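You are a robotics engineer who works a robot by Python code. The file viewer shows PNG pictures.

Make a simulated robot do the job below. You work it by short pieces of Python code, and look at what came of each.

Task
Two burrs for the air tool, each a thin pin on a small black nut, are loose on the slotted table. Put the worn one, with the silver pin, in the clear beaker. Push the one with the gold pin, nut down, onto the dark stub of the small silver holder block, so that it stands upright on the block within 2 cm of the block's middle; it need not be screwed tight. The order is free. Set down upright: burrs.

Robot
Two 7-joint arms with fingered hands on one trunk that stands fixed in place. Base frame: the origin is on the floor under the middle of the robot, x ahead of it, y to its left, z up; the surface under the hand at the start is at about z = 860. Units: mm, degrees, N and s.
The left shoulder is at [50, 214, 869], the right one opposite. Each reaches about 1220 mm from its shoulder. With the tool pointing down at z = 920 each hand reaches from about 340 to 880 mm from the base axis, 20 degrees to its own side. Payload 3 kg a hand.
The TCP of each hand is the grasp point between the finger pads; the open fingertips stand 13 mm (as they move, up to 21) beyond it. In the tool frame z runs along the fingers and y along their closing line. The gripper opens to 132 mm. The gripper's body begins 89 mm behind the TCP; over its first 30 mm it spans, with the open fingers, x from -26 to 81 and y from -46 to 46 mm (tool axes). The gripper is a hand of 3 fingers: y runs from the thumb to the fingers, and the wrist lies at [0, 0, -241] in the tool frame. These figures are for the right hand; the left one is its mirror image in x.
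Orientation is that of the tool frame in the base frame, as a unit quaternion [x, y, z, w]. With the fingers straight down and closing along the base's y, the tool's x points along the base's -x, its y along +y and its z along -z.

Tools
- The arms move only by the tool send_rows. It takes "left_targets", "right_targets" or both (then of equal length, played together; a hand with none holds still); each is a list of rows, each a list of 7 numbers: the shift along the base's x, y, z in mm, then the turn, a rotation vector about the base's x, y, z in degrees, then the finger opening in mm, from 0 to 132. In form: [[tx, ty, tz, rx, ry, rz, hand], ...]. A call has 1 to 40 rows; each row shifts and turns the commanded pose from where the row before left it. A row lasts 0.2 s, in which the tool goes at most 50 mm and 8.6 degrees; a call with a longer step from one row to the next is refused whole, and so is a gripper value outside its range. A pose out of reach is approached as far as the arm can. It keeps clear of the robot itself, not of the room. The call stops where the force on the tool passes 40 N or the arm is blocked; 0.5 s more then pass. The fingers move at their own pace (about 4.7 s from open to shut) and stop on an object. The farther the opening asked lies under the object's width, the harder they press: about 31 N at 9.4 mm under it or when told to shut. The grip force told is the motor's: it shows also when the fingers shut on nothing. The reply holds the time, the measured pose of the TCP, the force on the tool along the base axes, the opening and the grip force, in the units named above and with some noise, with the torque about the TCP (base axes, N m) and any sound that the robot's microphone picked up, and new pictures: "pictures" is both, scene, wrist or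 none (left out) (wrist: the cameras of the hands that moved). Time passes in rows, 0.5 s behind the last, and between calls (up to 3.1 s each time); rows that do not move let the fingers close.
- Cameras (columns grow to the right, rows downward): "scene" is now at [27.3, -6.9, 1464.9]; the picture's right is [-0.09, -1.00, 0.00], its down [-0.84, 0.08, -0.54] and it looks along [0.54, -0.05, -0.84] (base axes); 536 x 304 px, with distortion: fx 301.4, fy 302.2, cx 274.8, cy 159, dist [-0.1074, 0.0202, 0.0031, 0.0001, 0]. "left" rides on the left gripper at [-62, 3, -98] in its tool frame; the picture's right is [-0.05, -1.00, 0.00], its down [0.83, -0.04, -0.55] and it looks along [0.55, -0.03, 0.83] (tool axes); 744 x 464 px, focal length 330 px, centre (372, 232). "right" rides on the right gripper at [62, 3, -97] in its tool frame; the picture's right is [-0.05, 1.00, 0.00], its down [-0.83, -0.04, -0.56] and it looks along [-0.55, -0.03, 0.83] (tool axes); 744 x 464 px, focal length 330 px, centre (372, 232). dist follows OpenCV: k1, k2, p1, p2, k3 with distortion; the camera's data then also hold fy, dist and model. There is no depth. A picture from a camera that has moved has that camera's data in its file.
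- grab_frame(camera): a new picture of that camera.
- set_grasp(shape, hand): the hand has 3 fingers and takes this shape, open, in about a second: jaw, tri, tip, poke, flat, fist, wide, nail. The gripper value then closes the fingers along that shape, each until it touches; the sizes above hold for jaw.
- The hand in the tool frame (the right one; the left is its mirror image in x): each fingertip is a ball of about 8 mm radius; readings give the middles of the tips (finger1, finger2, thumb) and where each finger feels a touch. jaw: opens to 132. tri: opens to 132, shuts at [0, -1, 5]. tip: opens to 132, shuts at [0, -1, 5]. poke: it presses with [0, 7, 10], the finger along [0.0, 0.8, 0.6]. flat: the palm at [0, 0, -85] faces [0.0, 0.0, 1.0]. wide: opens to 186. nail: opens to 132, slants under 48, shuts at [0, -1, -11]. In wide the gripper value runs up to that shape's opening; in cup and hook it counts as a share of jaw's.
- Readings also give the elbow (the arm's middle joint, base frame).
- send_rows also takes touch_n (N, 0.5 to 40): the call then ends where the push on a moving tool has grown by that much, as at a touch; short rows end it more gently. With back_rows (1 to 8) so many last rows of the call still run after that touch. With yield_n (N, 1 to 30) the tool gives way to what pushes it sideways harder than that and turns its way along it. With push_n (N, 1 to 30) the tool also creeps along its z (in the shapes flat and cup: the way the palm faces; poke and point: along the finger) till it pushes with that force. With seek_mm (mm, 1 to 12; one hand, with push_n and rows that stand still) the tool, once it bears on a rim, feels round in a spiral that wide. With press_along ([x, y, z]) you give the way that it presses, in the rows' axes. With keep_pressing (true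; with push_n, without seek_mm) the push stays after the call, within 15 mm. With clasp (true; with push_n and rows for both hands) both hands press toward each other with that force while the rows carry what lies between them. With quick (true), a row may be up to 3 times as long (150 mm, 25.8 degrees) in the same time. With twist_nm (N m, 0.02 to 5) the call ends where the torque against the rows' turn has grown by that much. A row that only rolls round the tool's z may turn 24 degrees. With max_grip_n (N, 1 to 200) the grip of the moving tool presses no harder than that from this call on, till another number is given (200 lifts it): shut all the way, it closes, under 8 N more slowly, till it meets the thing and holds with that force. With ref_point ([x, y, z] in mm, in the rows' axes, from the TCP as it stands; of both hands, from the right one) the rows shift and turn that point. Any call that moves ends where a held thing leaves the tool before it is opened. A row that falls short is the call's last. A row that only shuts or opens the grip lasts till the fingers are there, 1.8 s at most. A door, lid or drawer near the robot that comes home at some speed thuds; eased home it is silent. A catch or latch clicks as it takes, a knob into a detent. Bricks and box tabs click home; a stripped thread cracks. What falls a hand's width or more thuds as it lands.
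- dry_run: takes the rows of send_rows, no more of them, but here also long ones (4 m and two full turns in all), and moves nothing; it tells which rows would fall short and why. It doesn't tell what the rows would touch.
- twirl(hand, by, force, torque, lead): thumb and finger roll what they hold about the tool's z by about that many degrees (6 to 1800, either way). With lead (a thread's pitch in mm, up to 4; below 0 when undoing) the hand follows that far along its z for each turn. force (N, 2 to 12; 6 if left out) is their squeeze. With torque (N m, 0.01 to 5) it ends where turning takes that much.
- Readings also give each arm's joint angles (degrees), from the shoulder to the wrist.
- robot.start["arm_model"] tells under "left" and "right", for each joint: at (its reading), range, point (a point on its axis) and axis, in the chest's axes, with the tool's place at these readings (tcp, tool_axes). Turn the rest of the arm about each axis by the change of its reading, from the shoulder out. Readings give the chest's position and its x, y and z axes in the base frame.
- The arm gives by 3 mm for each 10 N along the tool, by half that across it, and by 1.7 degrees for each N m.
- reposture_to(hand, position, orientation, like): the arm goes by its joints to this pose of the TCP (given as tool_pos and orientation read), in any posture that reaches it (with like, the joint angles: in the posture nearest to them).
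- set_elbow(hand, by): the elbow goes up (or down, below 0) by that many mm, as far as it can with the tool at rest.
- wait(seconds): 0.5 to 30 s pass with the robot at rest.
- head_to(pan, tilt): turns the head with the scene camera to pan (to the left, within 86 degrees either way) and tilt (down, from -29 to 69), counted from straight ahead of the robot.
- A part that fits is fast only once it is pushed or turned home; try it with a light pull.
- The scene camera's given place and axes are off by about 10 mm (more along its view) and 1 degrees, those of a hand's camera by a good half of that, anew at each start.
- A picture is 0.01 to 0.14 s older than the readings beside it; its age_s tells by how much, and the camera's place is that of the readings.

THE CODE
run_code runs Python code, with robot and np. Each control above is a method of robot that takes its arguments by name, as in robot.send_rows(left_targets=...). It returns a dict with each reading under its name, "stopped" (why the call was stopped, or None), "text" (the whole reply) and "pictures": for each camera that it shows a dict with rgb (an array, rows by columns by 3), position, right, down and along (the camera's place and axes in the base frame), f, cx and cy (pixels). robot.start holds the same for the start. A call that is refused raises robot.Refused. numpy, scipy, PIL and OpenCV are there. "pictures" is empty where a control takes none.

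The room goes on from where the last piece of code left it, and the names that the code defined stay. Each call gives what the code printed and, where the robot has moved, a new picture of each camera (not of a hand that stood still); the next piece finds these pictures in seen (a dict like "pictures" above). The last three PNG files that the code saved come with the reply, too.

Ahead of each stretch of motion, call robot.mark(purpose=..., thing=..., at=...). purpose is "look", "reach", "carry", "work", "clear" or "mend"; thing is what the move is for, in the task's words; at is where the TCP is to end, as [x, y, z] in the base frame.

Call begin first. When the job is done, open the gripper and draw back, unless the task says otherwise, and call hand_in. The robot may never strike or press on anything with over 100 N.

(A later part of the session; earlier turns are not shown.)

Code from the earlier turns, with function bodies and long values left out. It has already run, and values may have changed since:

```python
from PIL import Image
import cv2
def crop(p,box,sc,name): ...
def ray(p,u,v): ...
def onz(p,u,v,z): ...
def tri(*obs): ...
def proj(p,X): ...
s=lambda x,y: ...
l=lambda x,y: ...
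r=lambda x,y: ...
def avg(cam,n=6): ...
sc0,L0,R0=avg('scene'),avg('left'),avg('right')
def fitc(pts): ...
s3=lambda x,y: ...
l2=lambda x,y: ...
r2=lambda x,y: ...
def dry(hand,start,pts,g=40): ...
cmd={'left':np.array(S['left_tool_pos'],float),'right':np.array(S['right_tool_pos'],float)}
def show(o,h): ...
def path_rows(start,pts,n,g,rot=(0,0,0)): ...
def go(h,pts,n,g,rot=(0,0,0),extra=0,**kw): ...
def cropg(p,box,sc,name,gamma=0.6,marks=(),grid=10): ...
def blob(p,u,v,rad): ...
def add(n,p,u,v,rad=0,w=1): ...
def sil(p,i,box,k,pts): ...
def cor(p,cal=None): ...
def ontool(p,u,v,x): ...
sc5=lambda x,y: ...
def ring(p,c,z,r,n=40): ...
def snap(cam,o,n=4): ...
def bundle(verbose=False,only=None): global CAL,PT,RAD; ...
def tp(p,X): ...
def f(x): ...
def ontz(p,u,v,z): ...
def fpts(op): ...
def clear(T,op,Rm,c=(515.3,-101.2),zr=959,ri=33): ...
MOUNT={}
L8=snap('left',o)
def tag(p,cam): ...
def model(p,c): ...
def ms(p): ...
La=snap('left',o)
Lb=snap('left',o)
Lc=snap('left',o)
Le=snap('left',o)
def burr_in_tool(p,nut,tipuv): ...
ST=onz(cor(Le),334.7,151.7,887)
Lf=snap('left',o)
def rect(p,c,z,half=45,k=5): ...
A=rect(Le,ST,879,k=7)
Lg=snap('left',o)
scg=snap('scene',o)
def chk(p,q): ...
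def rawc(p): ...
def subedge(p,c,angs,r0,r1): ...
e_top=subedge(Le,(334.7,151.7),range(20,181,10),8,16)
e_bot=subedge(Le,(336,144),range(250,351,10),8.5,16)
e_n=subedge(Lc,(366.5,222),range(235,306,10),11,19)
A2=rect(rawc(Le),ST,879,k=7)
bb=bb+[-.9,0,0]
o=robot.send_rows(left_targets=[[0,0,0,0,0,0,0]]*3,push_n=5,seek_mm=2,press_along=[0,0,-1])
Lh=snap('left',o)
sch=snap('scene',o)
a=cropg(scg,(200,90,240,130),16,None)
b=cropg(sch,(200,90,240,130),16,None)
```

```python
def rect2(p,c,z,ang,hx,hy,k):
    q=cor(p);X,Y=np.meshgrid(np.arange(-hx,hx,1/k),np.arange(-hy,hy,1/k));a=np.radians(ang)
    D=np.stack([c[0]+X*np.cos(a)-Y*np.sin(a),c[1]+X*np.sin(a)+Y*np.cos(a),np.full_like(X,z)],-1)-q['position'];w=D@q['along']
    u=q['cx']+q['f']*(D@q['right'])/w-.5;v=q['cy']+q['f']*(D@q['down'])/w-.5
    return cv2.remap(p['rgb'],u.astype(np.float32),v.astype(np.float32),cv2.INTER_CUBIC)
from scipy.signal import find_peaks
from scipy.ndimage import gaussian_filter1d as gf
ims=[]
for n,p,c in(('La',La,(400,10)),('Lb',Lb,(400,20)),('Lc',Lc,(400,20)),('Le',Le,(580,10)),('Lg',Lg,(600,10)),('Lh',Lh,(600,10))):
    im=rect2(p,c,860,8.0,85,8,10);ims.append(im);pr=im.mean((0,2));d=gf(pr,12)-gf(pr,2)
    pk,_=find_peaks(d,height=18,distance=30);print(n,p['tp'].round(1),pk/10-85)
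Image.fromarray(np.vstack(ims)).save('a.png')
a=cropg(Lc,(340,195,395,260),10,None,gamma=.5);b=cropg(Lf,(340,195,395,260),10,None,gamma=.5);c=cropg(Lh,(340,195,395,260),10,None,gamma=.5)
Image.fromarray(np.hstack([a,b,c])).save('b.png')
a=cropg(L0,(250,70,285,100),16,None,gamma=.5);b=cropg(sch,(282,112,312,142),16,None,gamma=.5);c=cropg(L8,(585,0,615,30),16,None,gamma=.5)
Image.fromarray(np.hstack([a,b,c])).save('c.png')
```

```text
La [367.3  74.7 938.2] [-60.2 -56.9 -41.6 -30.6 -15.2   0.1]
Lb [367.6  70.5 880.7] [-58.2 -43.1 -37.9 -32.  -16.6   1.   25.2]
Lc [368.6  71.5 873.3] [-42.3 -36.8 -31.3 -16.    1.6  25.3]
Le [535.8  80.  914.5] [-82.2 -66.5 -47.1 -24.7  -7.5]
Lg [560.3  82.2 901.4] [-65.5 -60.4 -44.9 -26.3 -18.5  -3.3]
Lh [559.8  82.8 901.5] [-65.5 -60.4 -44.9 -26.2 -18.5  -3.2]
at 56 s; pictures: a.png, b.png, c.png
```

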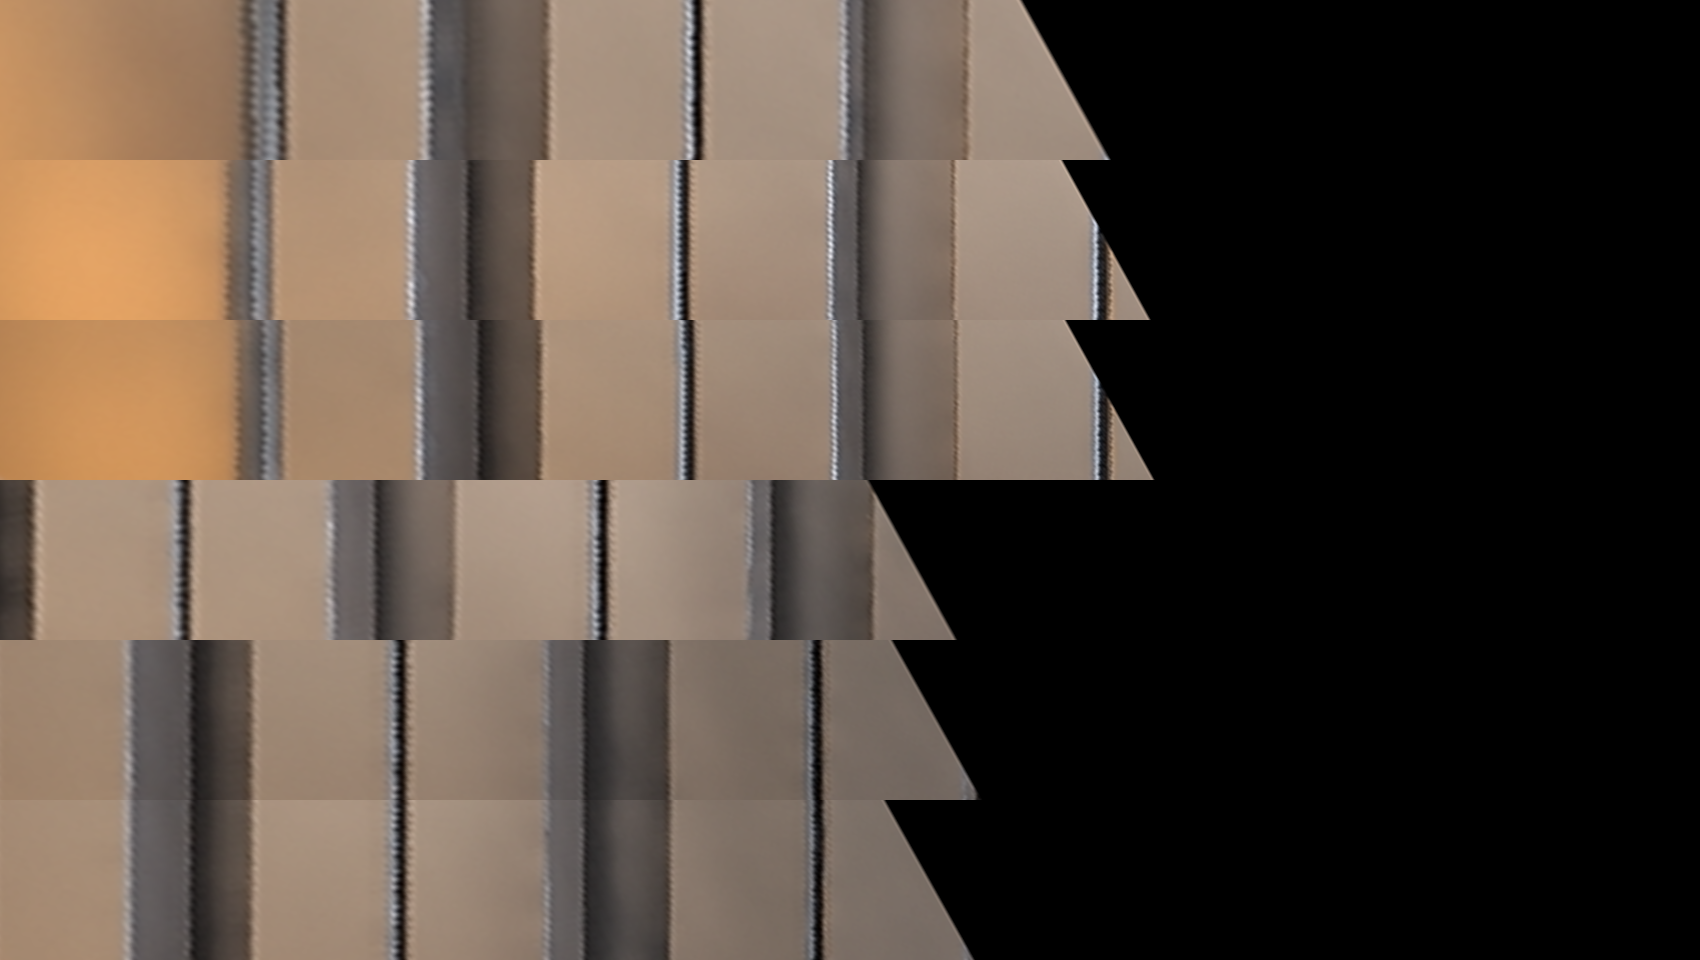

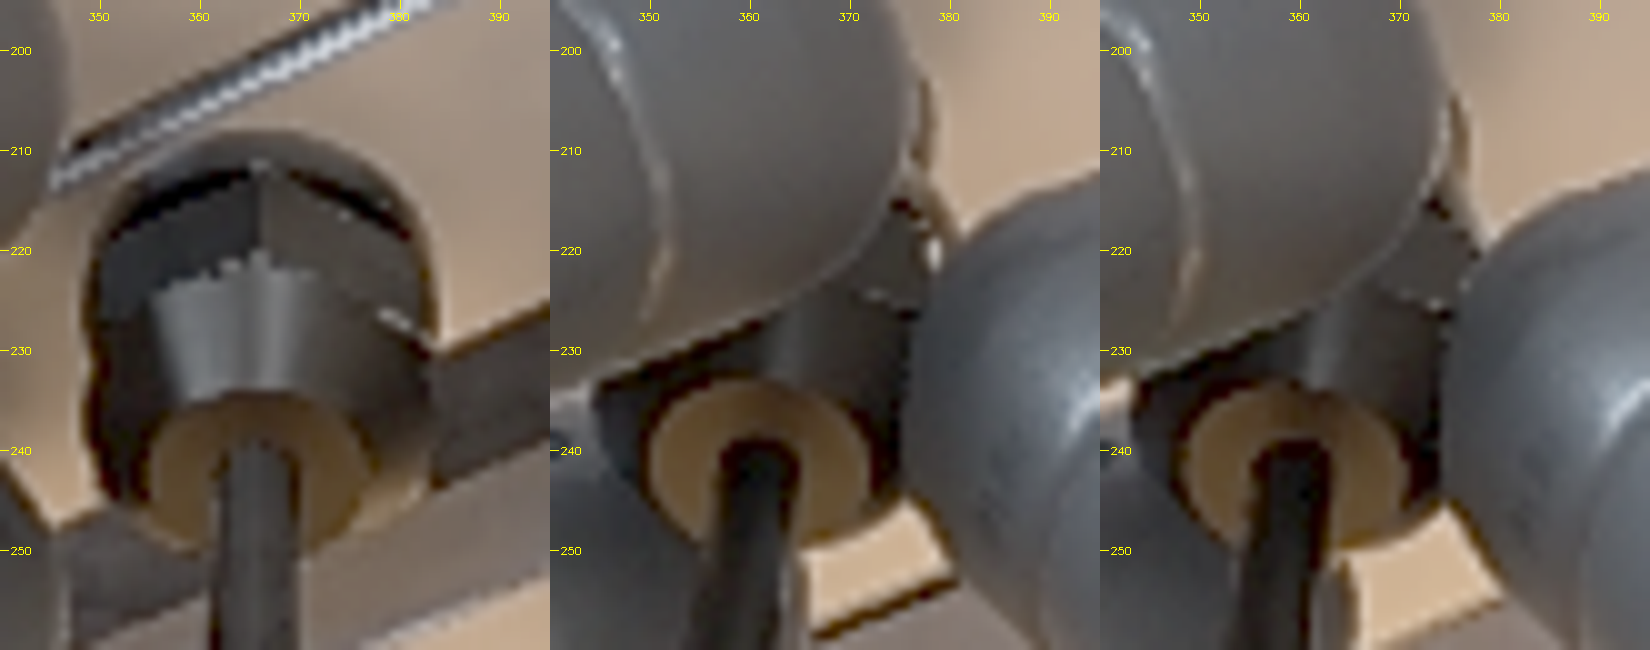

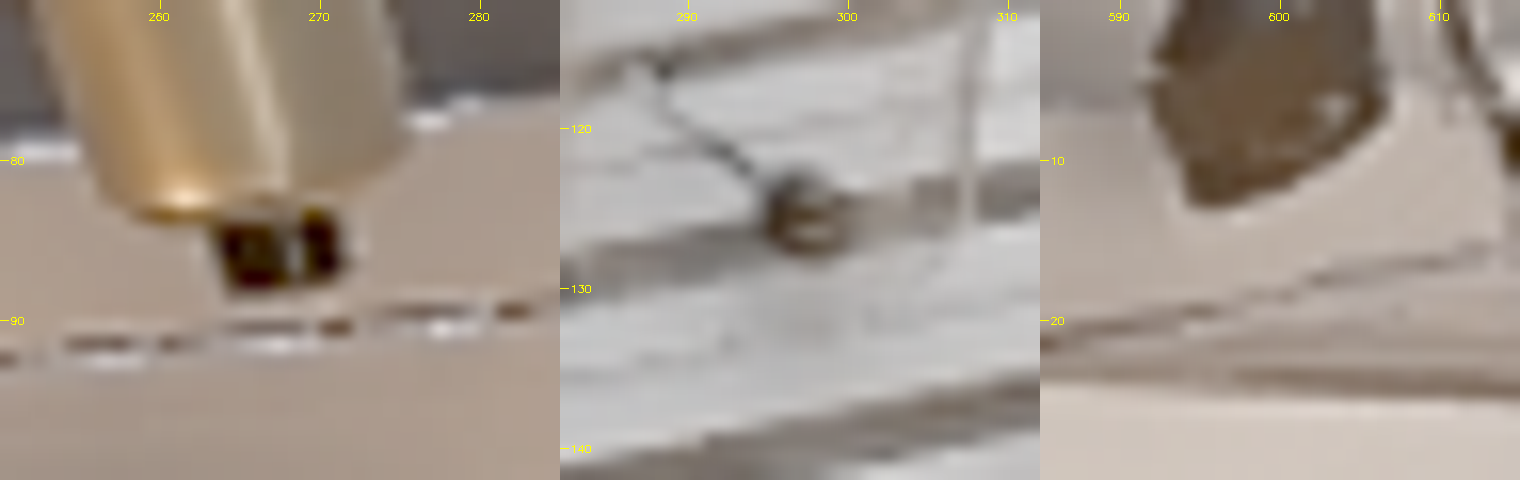

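```python
pts=[(366.3,207.9),(360,208.9),(355,211.5),(351,215.7),(372.5,209),(377,211.3),(381.3,216.5)]
for z in(13.3,14.1):
    print(z,fitc([ontz(Lc,*e,z) for e in pts]),'width',ontz(Lc,348.4,223,z-3)[1],ontz(Lc,383.9,225,z-3)[1])
    for hgt in(14.5,15,16,17):print('  top',hgt,ontz(Lc,365.7,242.4,z-hgt).round(2),end='')
    print()
print('nut top now',ontz(Lh,359.4,241.5,-1.6),'tip',ontz(Lh,349,313,-35.6),'ref',ontz(Lc,365.7,242.4,-1.9),ontz(Lc,363.7,312.3,-35.9))
print('stub edge',ontz(Lh,376.9,209,21.8))
for p in(Lg,Lh):print(p['tR'].T@(np.array([560.8,87.2,879] if p is Lh else [560.7,85.8,879])-p['tp']))
A3=rect2(Le,ST,879.5,8.7,30,40,12);B3=rect2(Lh,(560.8,87.2),879.5,11.4,30,40,12)
Image.fromarray(np.hstack([A3,B3])).save('a.png')
```

```text
13.3 (array([1.9, 2.2]), np.float64(6.6), array([ 0., -0., -0.,  0.,  0.,  0., -0.])) width 9.045508214166148 -4.7241213374809075
  top 14.5 [ 1.37  2.2  -1.2 ]  top 15 [ 1.02  2.2  -1.7 ]  top 16 [ 0.32  2.22 -2.7 ]  top 17 [-0.39  2.24 -3.7 ]
14.1 (array([2.4, 2.2]), np.float64(6.7), array([ 0., -0., -0.,  0.,  0.,  0., -0.])) width 9.08383300789182 -4.787340335117522
  top 14.5 [ 1.93  2.18 -0.4 ]  top 15 [ 1.58  2.19 -0.9 ]  top 16 [ 0.88  2.21 -1.9 ]  top 17 [ 0.18  2.22 -2.9 ]
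nut top now [ 0.8022189   4.46456031 -1.6       ] tip [  0.75028067   6.353147   -35.6       ] ref [ 0.87711296  2.20754795 -1.9       ] [-2.12705227e-02  2.39938292e+00 -3.59000000e+01]
stub edge [ 0.31748756 -2.1681903  21.8       ]
[ 0.68376433  2.06541757 22.55637941]
[ 0.42968582  2.95163775 22.73878084]
at 56 s; pictures: a.png
```

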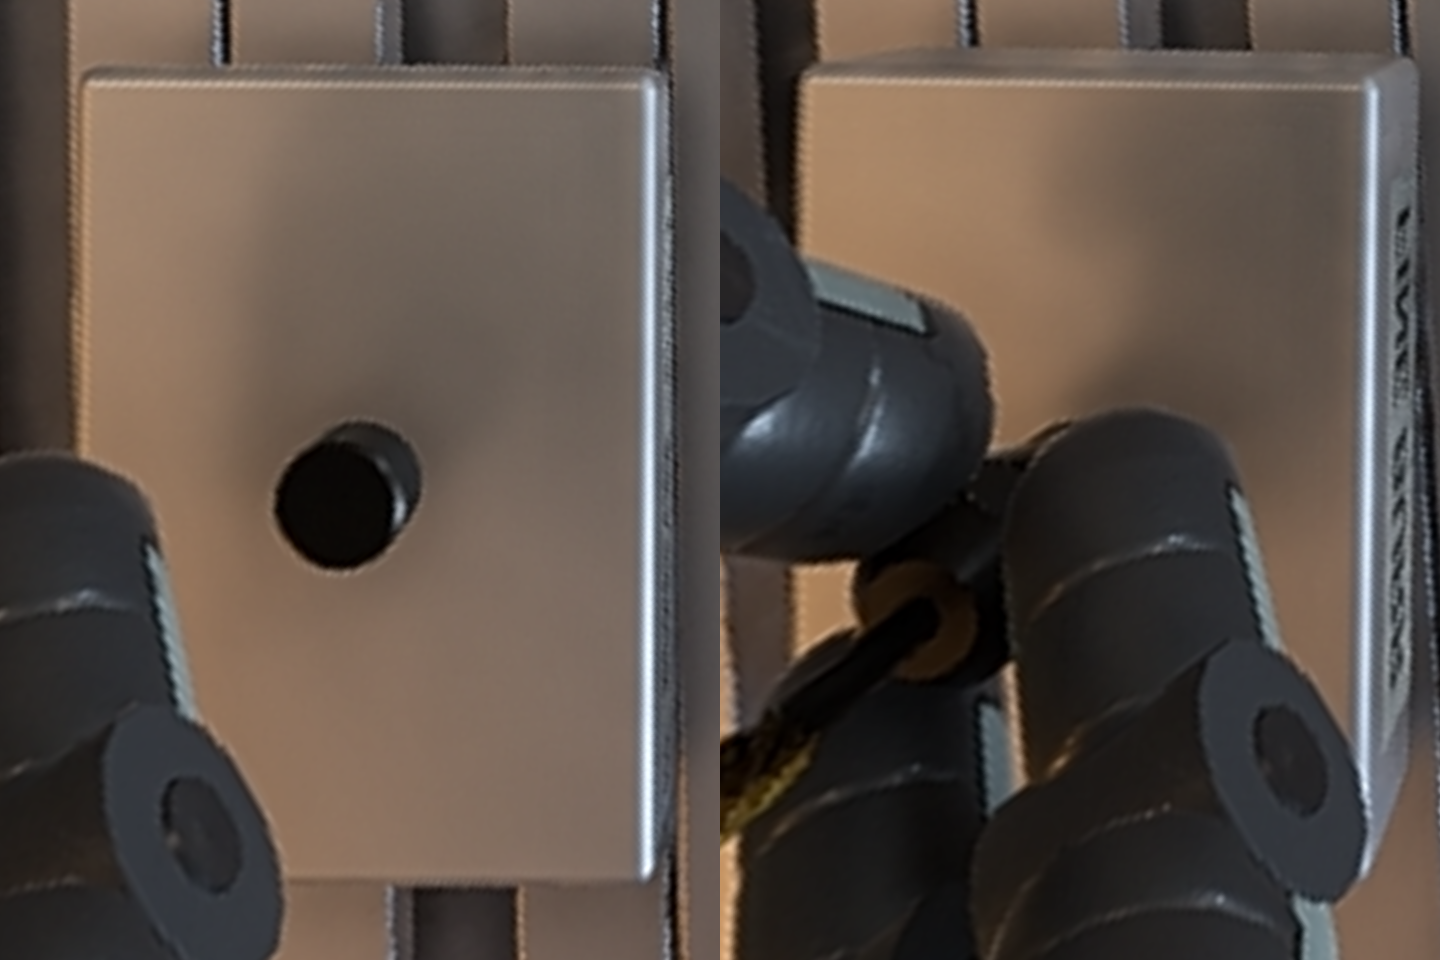

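```python
robot.mark(purpose="work",thing="burr with the gold pin, onto the stub of the holder block",at=[561,81.8,894])
o=robot.send_rows(left_targets=[[0,0,1.0,0,0,0,0],[.7,-.5,.2,0,0,0,0],[.65,-.5,0,0,0,0,0]]);show(o,'left')
Li=snap('left',o)
def blockpose(p,c0,a0,z=879.5):
    c=np.array(c0[:2],float);a=a0
    for _ in range(3):
        im=rect2(p,c,z,a,30,40,12).astype(float)
        g=im[...,2]
        ys=np.arange(130,560,40);xs=[600+np.argmax(gf(g[y-15:y+15,600:700].mean(0),2)) for y in ys]
        k1=np.polyfit(ys-480,xs,1)
        xs2=np.arange(140,600,40);ys2=[]
        for x in xs2:
            pr=im[45:125,x-15:x+15].mean((1,2));ys2.append(45+np.argmax(gf(pr,2)-gf(pr,8)))
        k2=np.polyfit(xs2-360,ys2,1)
        dx,dy=(k1[1]-648)/12,(k2[1]-84)/12;r_=np.radians(a)
        c=c+[dx*np.cos(r_)-dy*np.sin(r_),dx*np.sin(r_)+dy*np.cos(r_)];a+=np.degrees((k2[0]-k1[0])/2)
    return c,a
cA,aA=blockpose(Le,ST,8.7);print(cA,aA)
foot=np.array([561.65,85.77])+[-.2,.22]-cA
def track(p,q,c,h):
    T_=q['rgb'][int(c[1])-h:int(c[1])+h,int(c[0])-h:int(c[0])+h].astype(np.float32).mean(2)
    W=p['rgb'][int(c[1])-h-14:int(c[1])+h+14,int(c[0])-h-14:int(c[0])+h+14].astype(np.float32).mean(2)
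    up=lambda x:cv2.resize(x,None,fx=6,fy=6,interpolation=cv2.INTER_CUBIC)
    m=cv2.matchTemplate(up(W),up(T_),cv2.TM_CCOEFF_NORMED);j,i=np.unravel_index(m.argmax(),m.shape)
    return c[0]+i/6-14,c[1]+j/6-14
BP=[np.array([560.8,87.2]),11.8]
def offs(p):
    c,a=blockpose(p,*BP);BP[:]=[c,a]
    n=track(p,Lh,(359.4,241.5),9);t=track(p,Lh,(349,309),9);t=(t[0],t[1]+4)
    dn=ontz(p,*n,0)-ontz(Lc,365.7,242.4,0);dt=ontz(p,*t,-33)-ontz(Lc,363.7,312.3,-33)
    b=np.array([2.46,2.2,14])+dn-(dt-dn)*14/33
    ax=p['tR']@(dt-dn+[0,0,-33])/33
    w=p['tp']+p['tR']@b
    print('block',c.round(2),round(a,1),'nut px',np.round(n,1),np.round(t,1),'base',w.round(2),'lean deg',np.degrees(ax[:2]).round(1),'need',(c+foot-w[:2]).round(2))
    return c+foot-w[:2]
for p in(Lf,Lg,Lh,Li):offs(p)
```

```text
stopped: None t 57.6
  left_tool_pos [560.2, 82.4, 901.5]
  left_orientation [0.207, 0.978, 0.033, -0.002]
  left_force [-0.1, -0.6, -1.1]
  left_wrist_torque [0.02, 0.0, 0.01]
  left_finger_gap 2.7
  left_finger_force 9.9
  left_fingertips [[-11.3, 6.9, 4.8], [12.3, 8.9, 4.1], [-0.4, -10.6, 4.0]]
  left_touch [[-5.0, 4.9, 5.2], [6.5, 6.1, 4.4], [-0.2, -2.6, 4.8]]
  left_joint angles [-16.2, 8.9, -0.6, 24.4, -3.1, 18.7, 84.5]
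 # left joints allow a turn about the tool's z of: [280.0, -110.0]
[561.67931191  85.79557396] 9.030051736880367
block [562.12  85.35] 8.2 nut px [360.9 240.8] [350.2 312. ] base [561.22  86.34 889.08] lean deg [-0.2 -0. ] need [ 0.67 -0.8 ]
block [561.24  85.66] 8.0 nut px [361.1 241. ] [351.  312.3] base [560.2   86.58 887.62] lean deg [-0.3 -0.3] need [ 0.8  -0.72]
block [560.8   86.93] 11.8 nut px [359.4 241.3] [349. 313.] base [559.83  87.86 887.79] lean deg [-0.6 -0.3] need [ 0.74 -0.74]
block [561.89  85.79] 11.9 nut px [359.4 241.3] [348.8 312.2] base [560.88  86.72 887.77] lean deg [-0.  -0.4] need [ 0.78 -0.73]
at 58 s; pictures: scene
```

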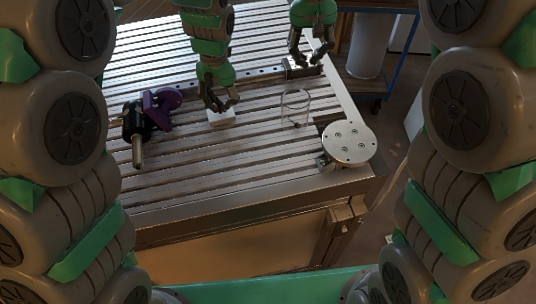

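```python
o=robot.wait(seconds=1);show(o,'left')
Lj=snap('left',o);Rj=snap('right',o);scj=snap('scene',o);offs(Lj)
def ov2(p,q,box,k):
    a=cropg(p,box,k,None,grid=0)[...,1];b=cropg(q,box,k,None,grid=0)[...,1];return np.dstack([a,b,b])
Image.fromarray(ov2(Lh,Lj,(260,70,520,260),6)).save('a.png')
Image.fromarray(np.hstack([ov2(sch,scj,(195,90,245,135),14),cropg(Rj,(614,35,744,140),6,None)])).save('b.png')
```

```text
stopped: None t 58.6
  left_tool_pos [560.2, 82.4, 901.5]
  left_orientation [0.207, 0.978, 0.033, -0.002]
  left_force [0.1, 0.3, -1.4]
  left_mean force [-0.06, 0.24, -1.89]
  left_wrist_torque [0.0, 0.0, 0.0]
  left_finger_gap 2.7
  left_finger_force 9.9
  left_fingertips [[-11.3, 6.9, 4.8], [12.3, 8.9, 4.1], [-0.4, -10.6, 4.0]]
  left_touch [[-6.1, 5.5, 4.8], [6.5, 6.2, 5.3], [-0.3, -2.0, 4.0]]
  left_joint angles [-16.2, 8.9, -0.6, 24.4, -3.1, 18.7, 84.5]
block [561.88  85.8 ] 11.9 nut px [359.4 241.2] [349.  312.2] base [561.    86.69 887.81] lean deg [-0.2 -0.4] need [ 0.65 -0.69]
at 59 s; pictures: scene, a.png, b.png
```

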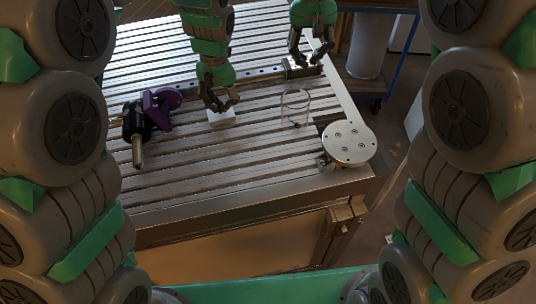

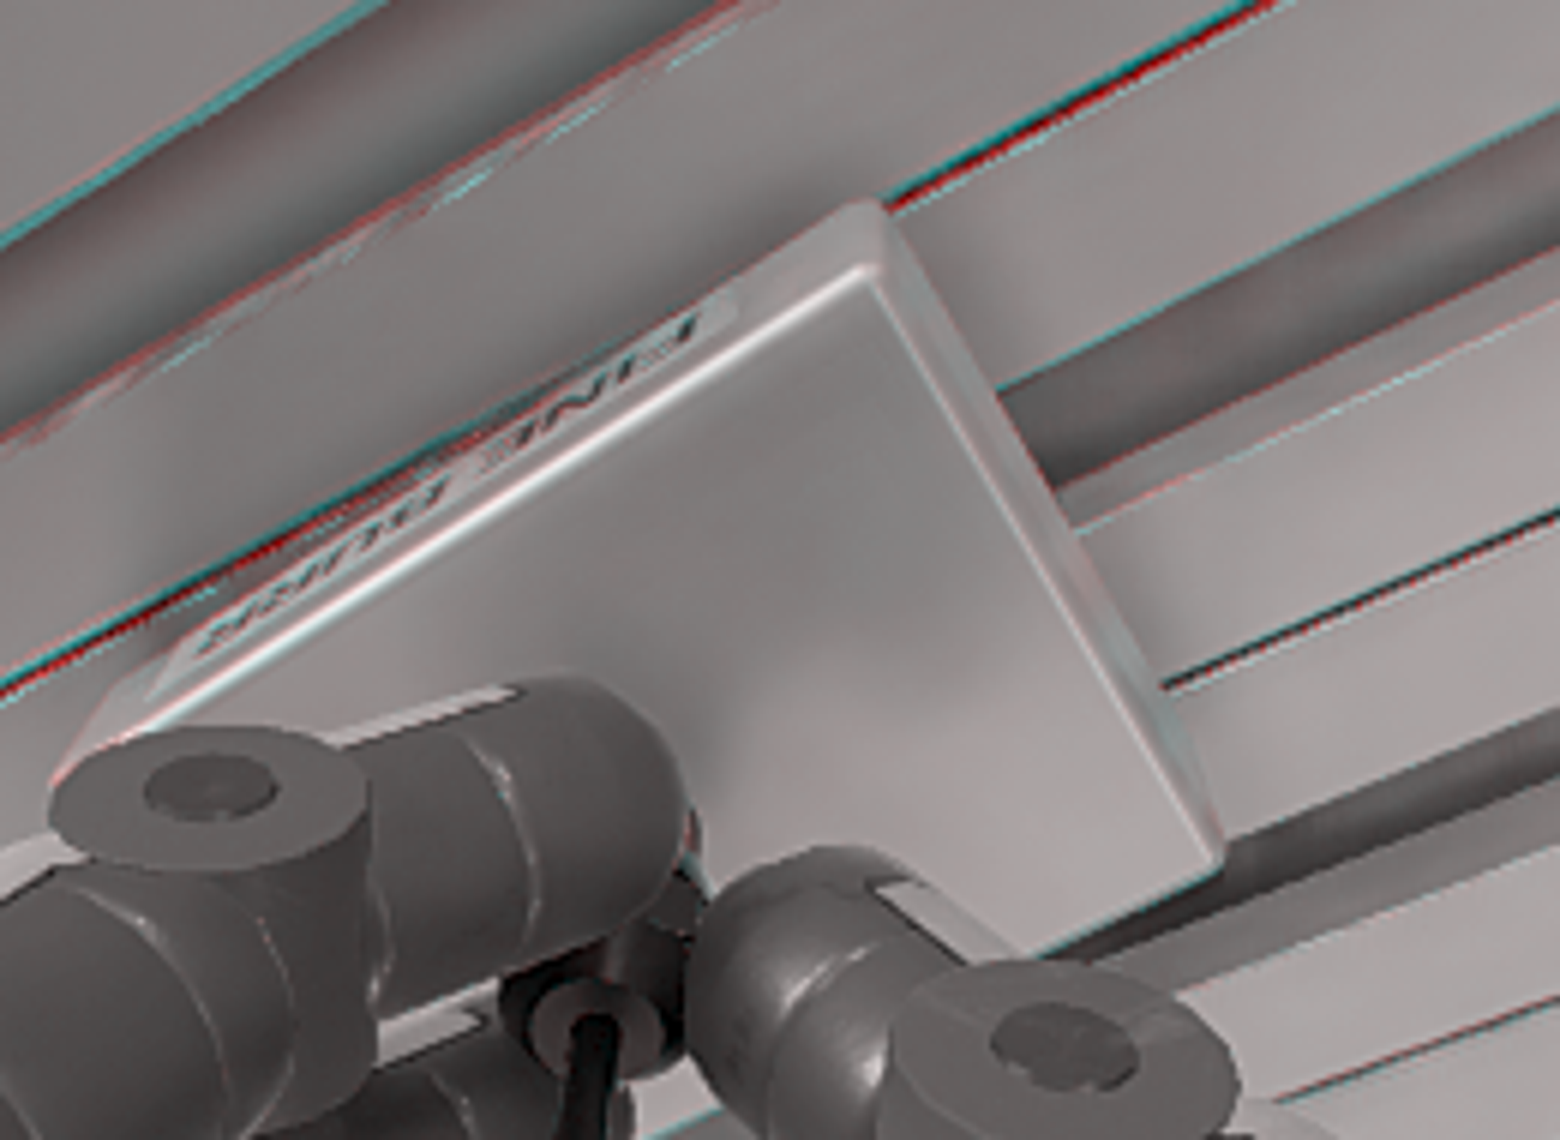

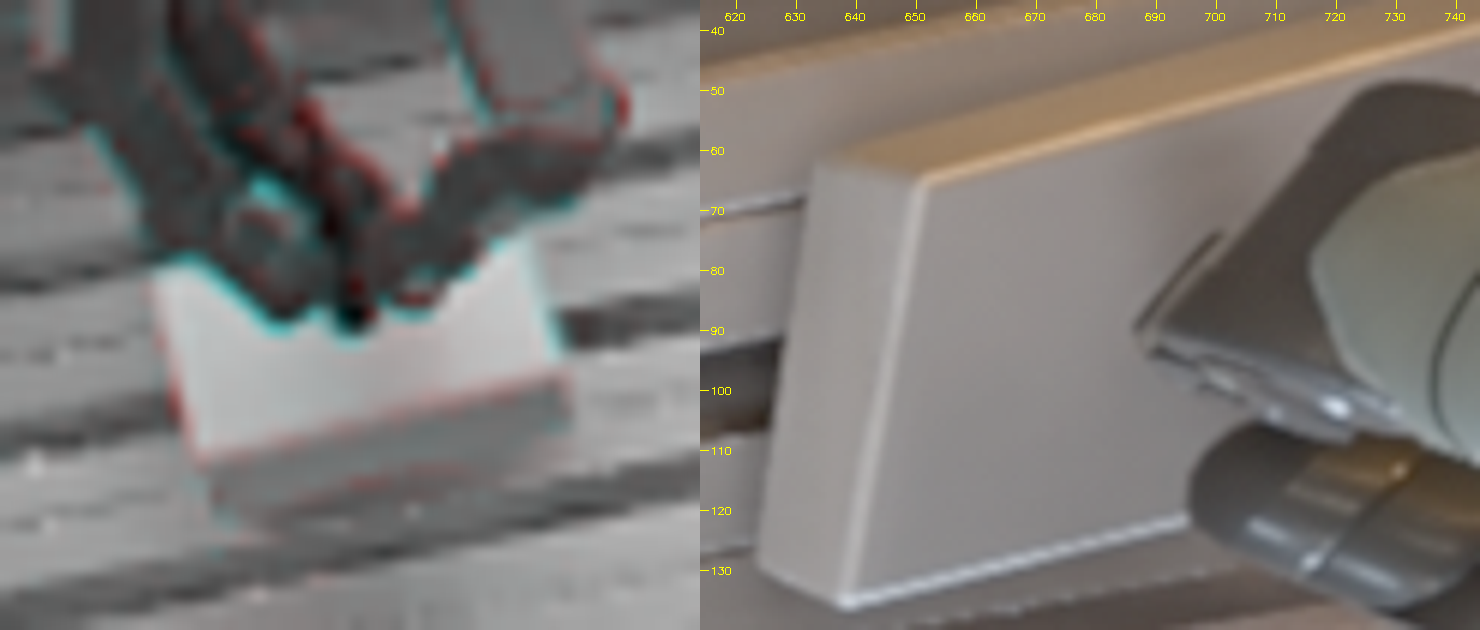

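```python
rp=[float(v) for v in Lj['tR']@np.array([1.0,3.4,14])];print(rp)
o=robot.send_rows(left_targets=[[0,0,-.5,0,0,0,0]]+[[0,0,0,0,0,0,0]]*3+[[0,0,0,0,0,-5,0]]*5,push_n=13,press_along=[0,0,-1],ref_point=rp,max_grip_n=16);show(o,'left')
Lk=snap('left',o);Rk=snap('right',o);sck=snap('scene',o)
Image.fromarray(np.hstack([cropg(sck,(195,90,245,135),14,None),ov2(Rj,Rk,(614,35,744,140),6)])).save('b.png')
cropg(Lk,(260,90,520,330),5,'a.png');print(Lk['tp'])
```

```text
[0.6103158625147855, 4.416731875484186, -13.73608365175623]
stopped: None t 60.8
  left_tool_pos [559.1, 81.8, 899.8]
  left_orientation [0.414, 0.91, 0.034, 0.007]
  left_force [-4.5, 0.4, 11.7]
  left_wrist_torque [0.11, 0.04, 0.02]
  left_finger_gap 4.2
  left_finger_force 16.2
  left_fingertips [[-12.2, 2.7, 2.9], [11.6, 8.5, 3.9], [0.0, -7.8, 1.9]]
  left_touch [[-6.4, 4.9, 2.0], [6.7, 7.6, 3.6], [0.0, -2.3, 2.7]]
  left_joint angles [-18.9, 8.5, 2.6, 25.2, -10.7, 17.5, 64.2]
 # left joints allow a turn about the tool's z of: [260.0, -140.0]
[559.29057454  81.59525735 899.22208289]
at 61 s; pictures: scene, left, b.png, a.png
```

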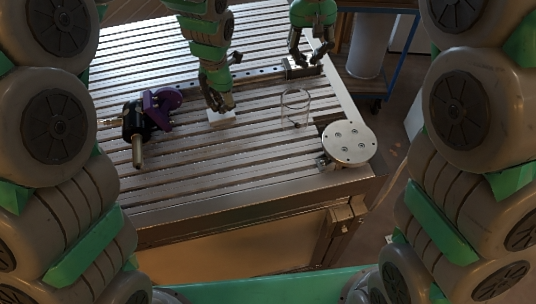

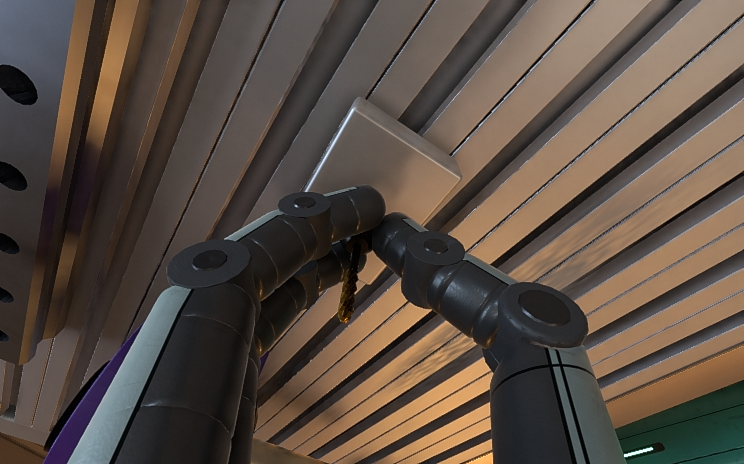

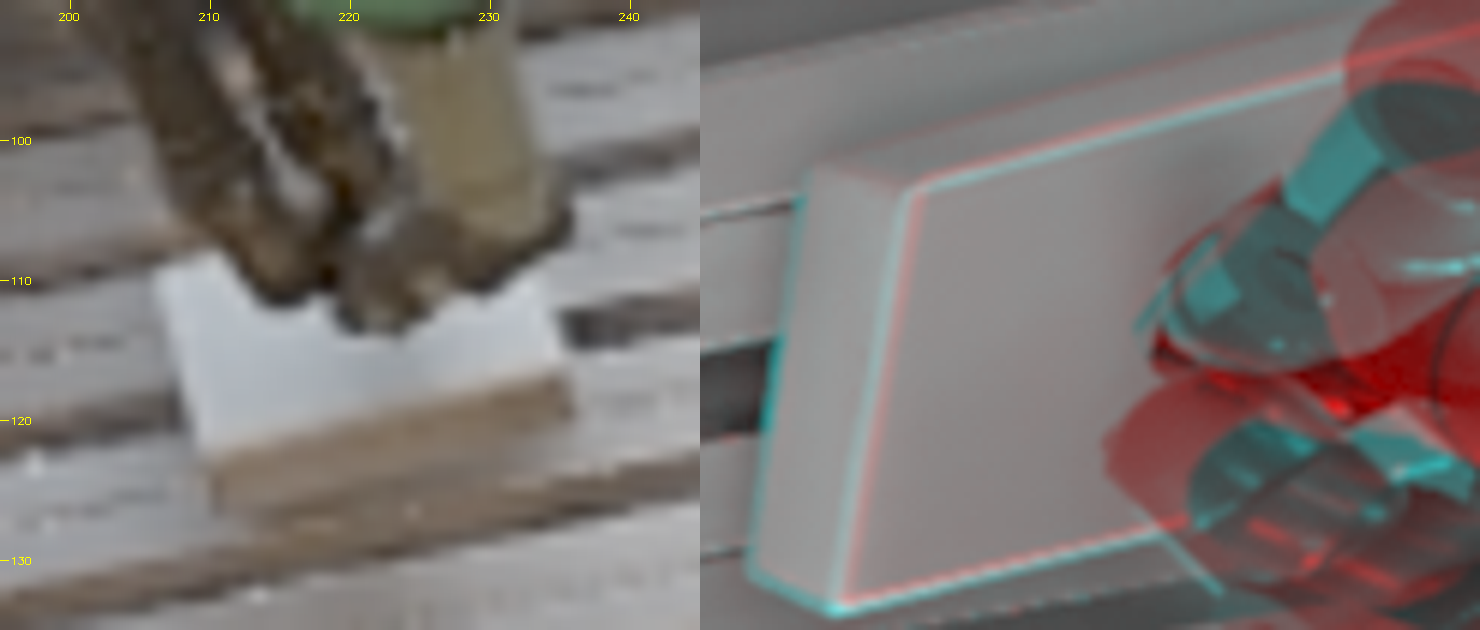

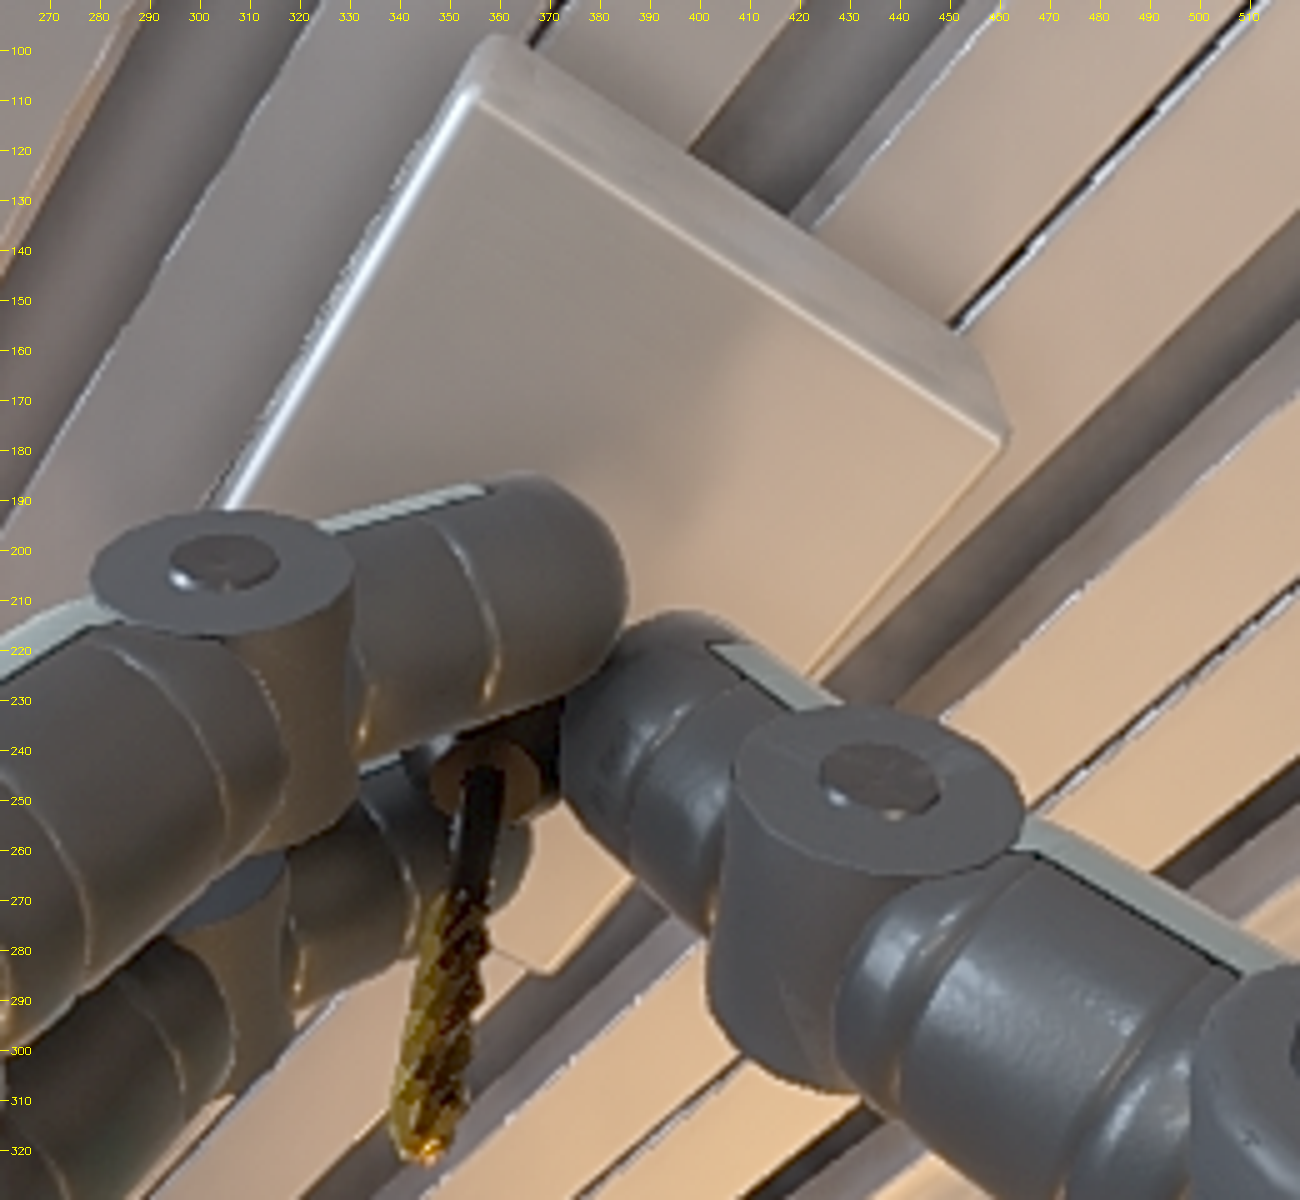

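```python
o=robot.send_rows(left_targets=[[0,0,1.5,0,0,0,0]]*2+[[0,0,0,0,0,0,0]]*3,max_grip_n=10);show(o,'left')
```

```text
stopped: None t 62.0
  left_tool_pos [560.4, 81.8, 900.5]
  left_orientation [0.414, 0.91, 0.034, 0.007]
  left_force [-0.1, -0.4, 5.5]
  left_mean force [-0.24, -0.4, 6.29]
  left_wrist_torque [0.11, 0.04, 0.01]
  left_finger_gap 3.2
  left_finger_force 10.4
  left_fingertips [[-12.1, 4.6, 4.5], [12.2, 9.7, 5.6], [-0.6, -8.5, 3.0]]
  left_touch [[-5.9, 4.7, 3.3], [6.8, 7.2, 5.5], [-0.2, -2.3, 3.2]]
  left_joint angles [-18.9, 8.5, 2.6, 25.2, -10.7, 17.6, 64.1]
 # left joints allow a turn about the tool's z of: [260.0, -140.0]
at 62 s; pictures: scene
```

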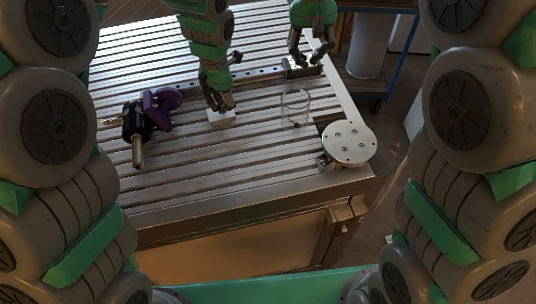

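```python
o=robot.send_rows(left_targets=[[0,0,1.7,0,0,0,0]]*2+[[0,0,0,0,0,0,0]]*3);show(o,'left')
Rl=snap('right',o);Image.fromarray(ov2(Rk,Rl,(614,35,744,140),6)).save('b.png')
```

```text
stopped: None t 63.1
  left_tool_pos [559.5, 82.5, 900.5]
  left_orientation [0.414, 0.91, 0.033, 0.005]
  left_force [-0.3, -0.6, 0.5]
  left_mean force [0.05, 0.05, -0.02]
  left_wrist_torque [0.06, 0.06, 0.0]
  left_finger_gap 2.2
  left_finger_force 9.9
  left_fingertips [[-12.1, 4.6, 4.5], [12.2, 9.7, 5.6], [0.3, -8.9, 3.0]]
  left_touch [[-5.7, 5.0, 2.8], [6.7, 6.7, 4.7], [0.1, -2.0, 4.6]]
  left_joint angles [-18.8, 8.5, 2.7, 25.2, -10.7, 17.7, 63.9]
 # left joints allow a turn about the tool's z of: [260.0, -140.0]
at 63 s; pictures: scene, b.png
```

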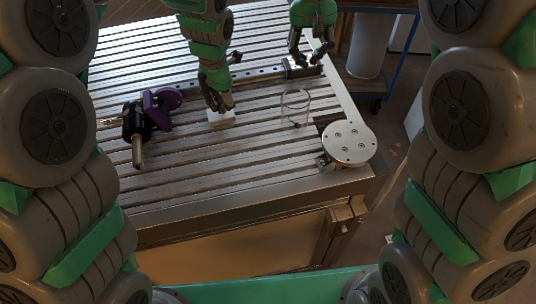

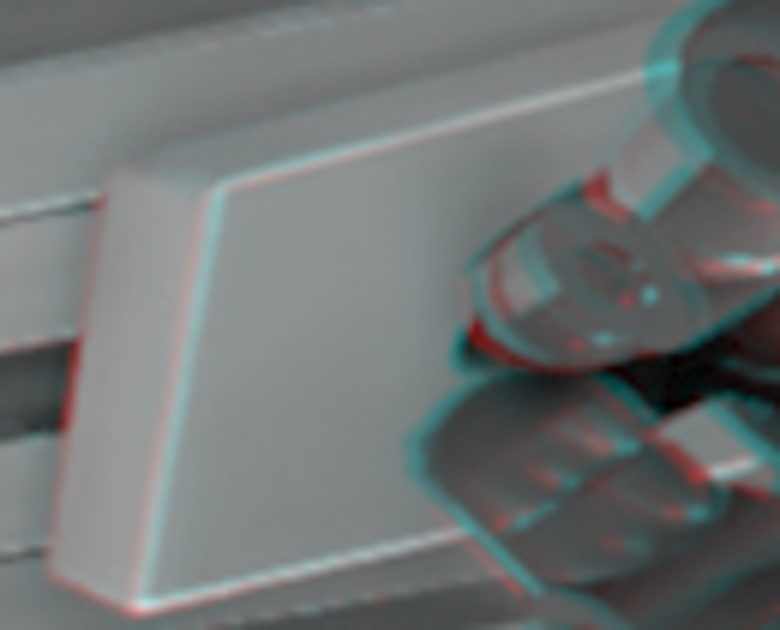

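```python
o=robot.send_rows(left_targets=[[0,0,1.2,0,0,0,0]]+[[0,0,0,0,0,0,0]]*3);show(o,'left')
```

```text
stopped: None t 64.0
  left_tool_pos [558.3, 82.0, 901.6]
  left_orientation [0.414, 0.91, 0.033, 0.004]
  left_force [-0.5, 0.3, -1.1]
  left_mean force [0.18, -0.19, -0.63]
  left_wrist_torque [0.02, 0.04, -0.02]
  left_finger_gap 2.2
  left_finger_force 10.3
  left_fingertips [[-12.1, 4.6, 4.5], [12.2, 9.7, 5.6], [0.6, -8.1, 3.5]]
  left_touch [[-6.1, 5.2, 2.6], [7.1, 7.3, 5.1], [0.3, -1.8, 3.7]]
  left_joint angles [-18.8, 8.5, 2.7, 25.1, -10.7, 17.8, 63.9]
 # left joints allow a turn about the tool's z of: [260.0, -140.0]
at 64 s; pictures: scene
```

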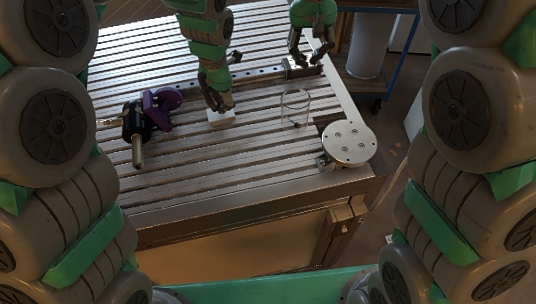

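```python
robot.mark(purpose="clear",thing="burr with the gold pin",at=[545,100,990])
cmd['left']=np.array([559,82,901.])
rows=[[0,0,-.8,0,0,0,26]]+[[0,0,0,0,0,0,26]]*3+path_rows(cmd['left'],[(559,82,970),(545,100,990)],9,26)
o=robot.send_rows(left_targets=rows);show(o,'left');cmd['left']=np.array([545,100,990.])
Lm=snap('left',o);Rm=snap('right',o);scm=snap('scene',o)
Image.fromarray(np.hstack([cropg(scm,(195,85,245,130),14,None),cropg(Rm,(614,35,744,140),6,None)])).save('b.png')
cropg(Lm,(280,40,480,220),6,'a.png');
```

```text
stopped: None t 67.8
  left_tool_pos [545.5, 101.2, 990.8]
  left_orientation [0.414, 0.91, 0.032, 0.005]
  left_force [0.1, -0.2, -0.8]
  left_wrist_torque [0.02, 0.02, 0.02]
  left_finger_gap 25.2
  left_finger_force 0.1
  left_fingertips [[-12.3, 20.3, 6.6], [12.3, 19.9, 5.1], [-1.1, -22.0, 3.6]]
  left_joint angles [-18.2, 5.9, 3.2, 23.7, -10.5, 22.2, 61.4]
 # left joints allow a turn about the tool's z of: [250.0, -140.0]
at 68 s; pictures: scene, left, b.png, a.png
```

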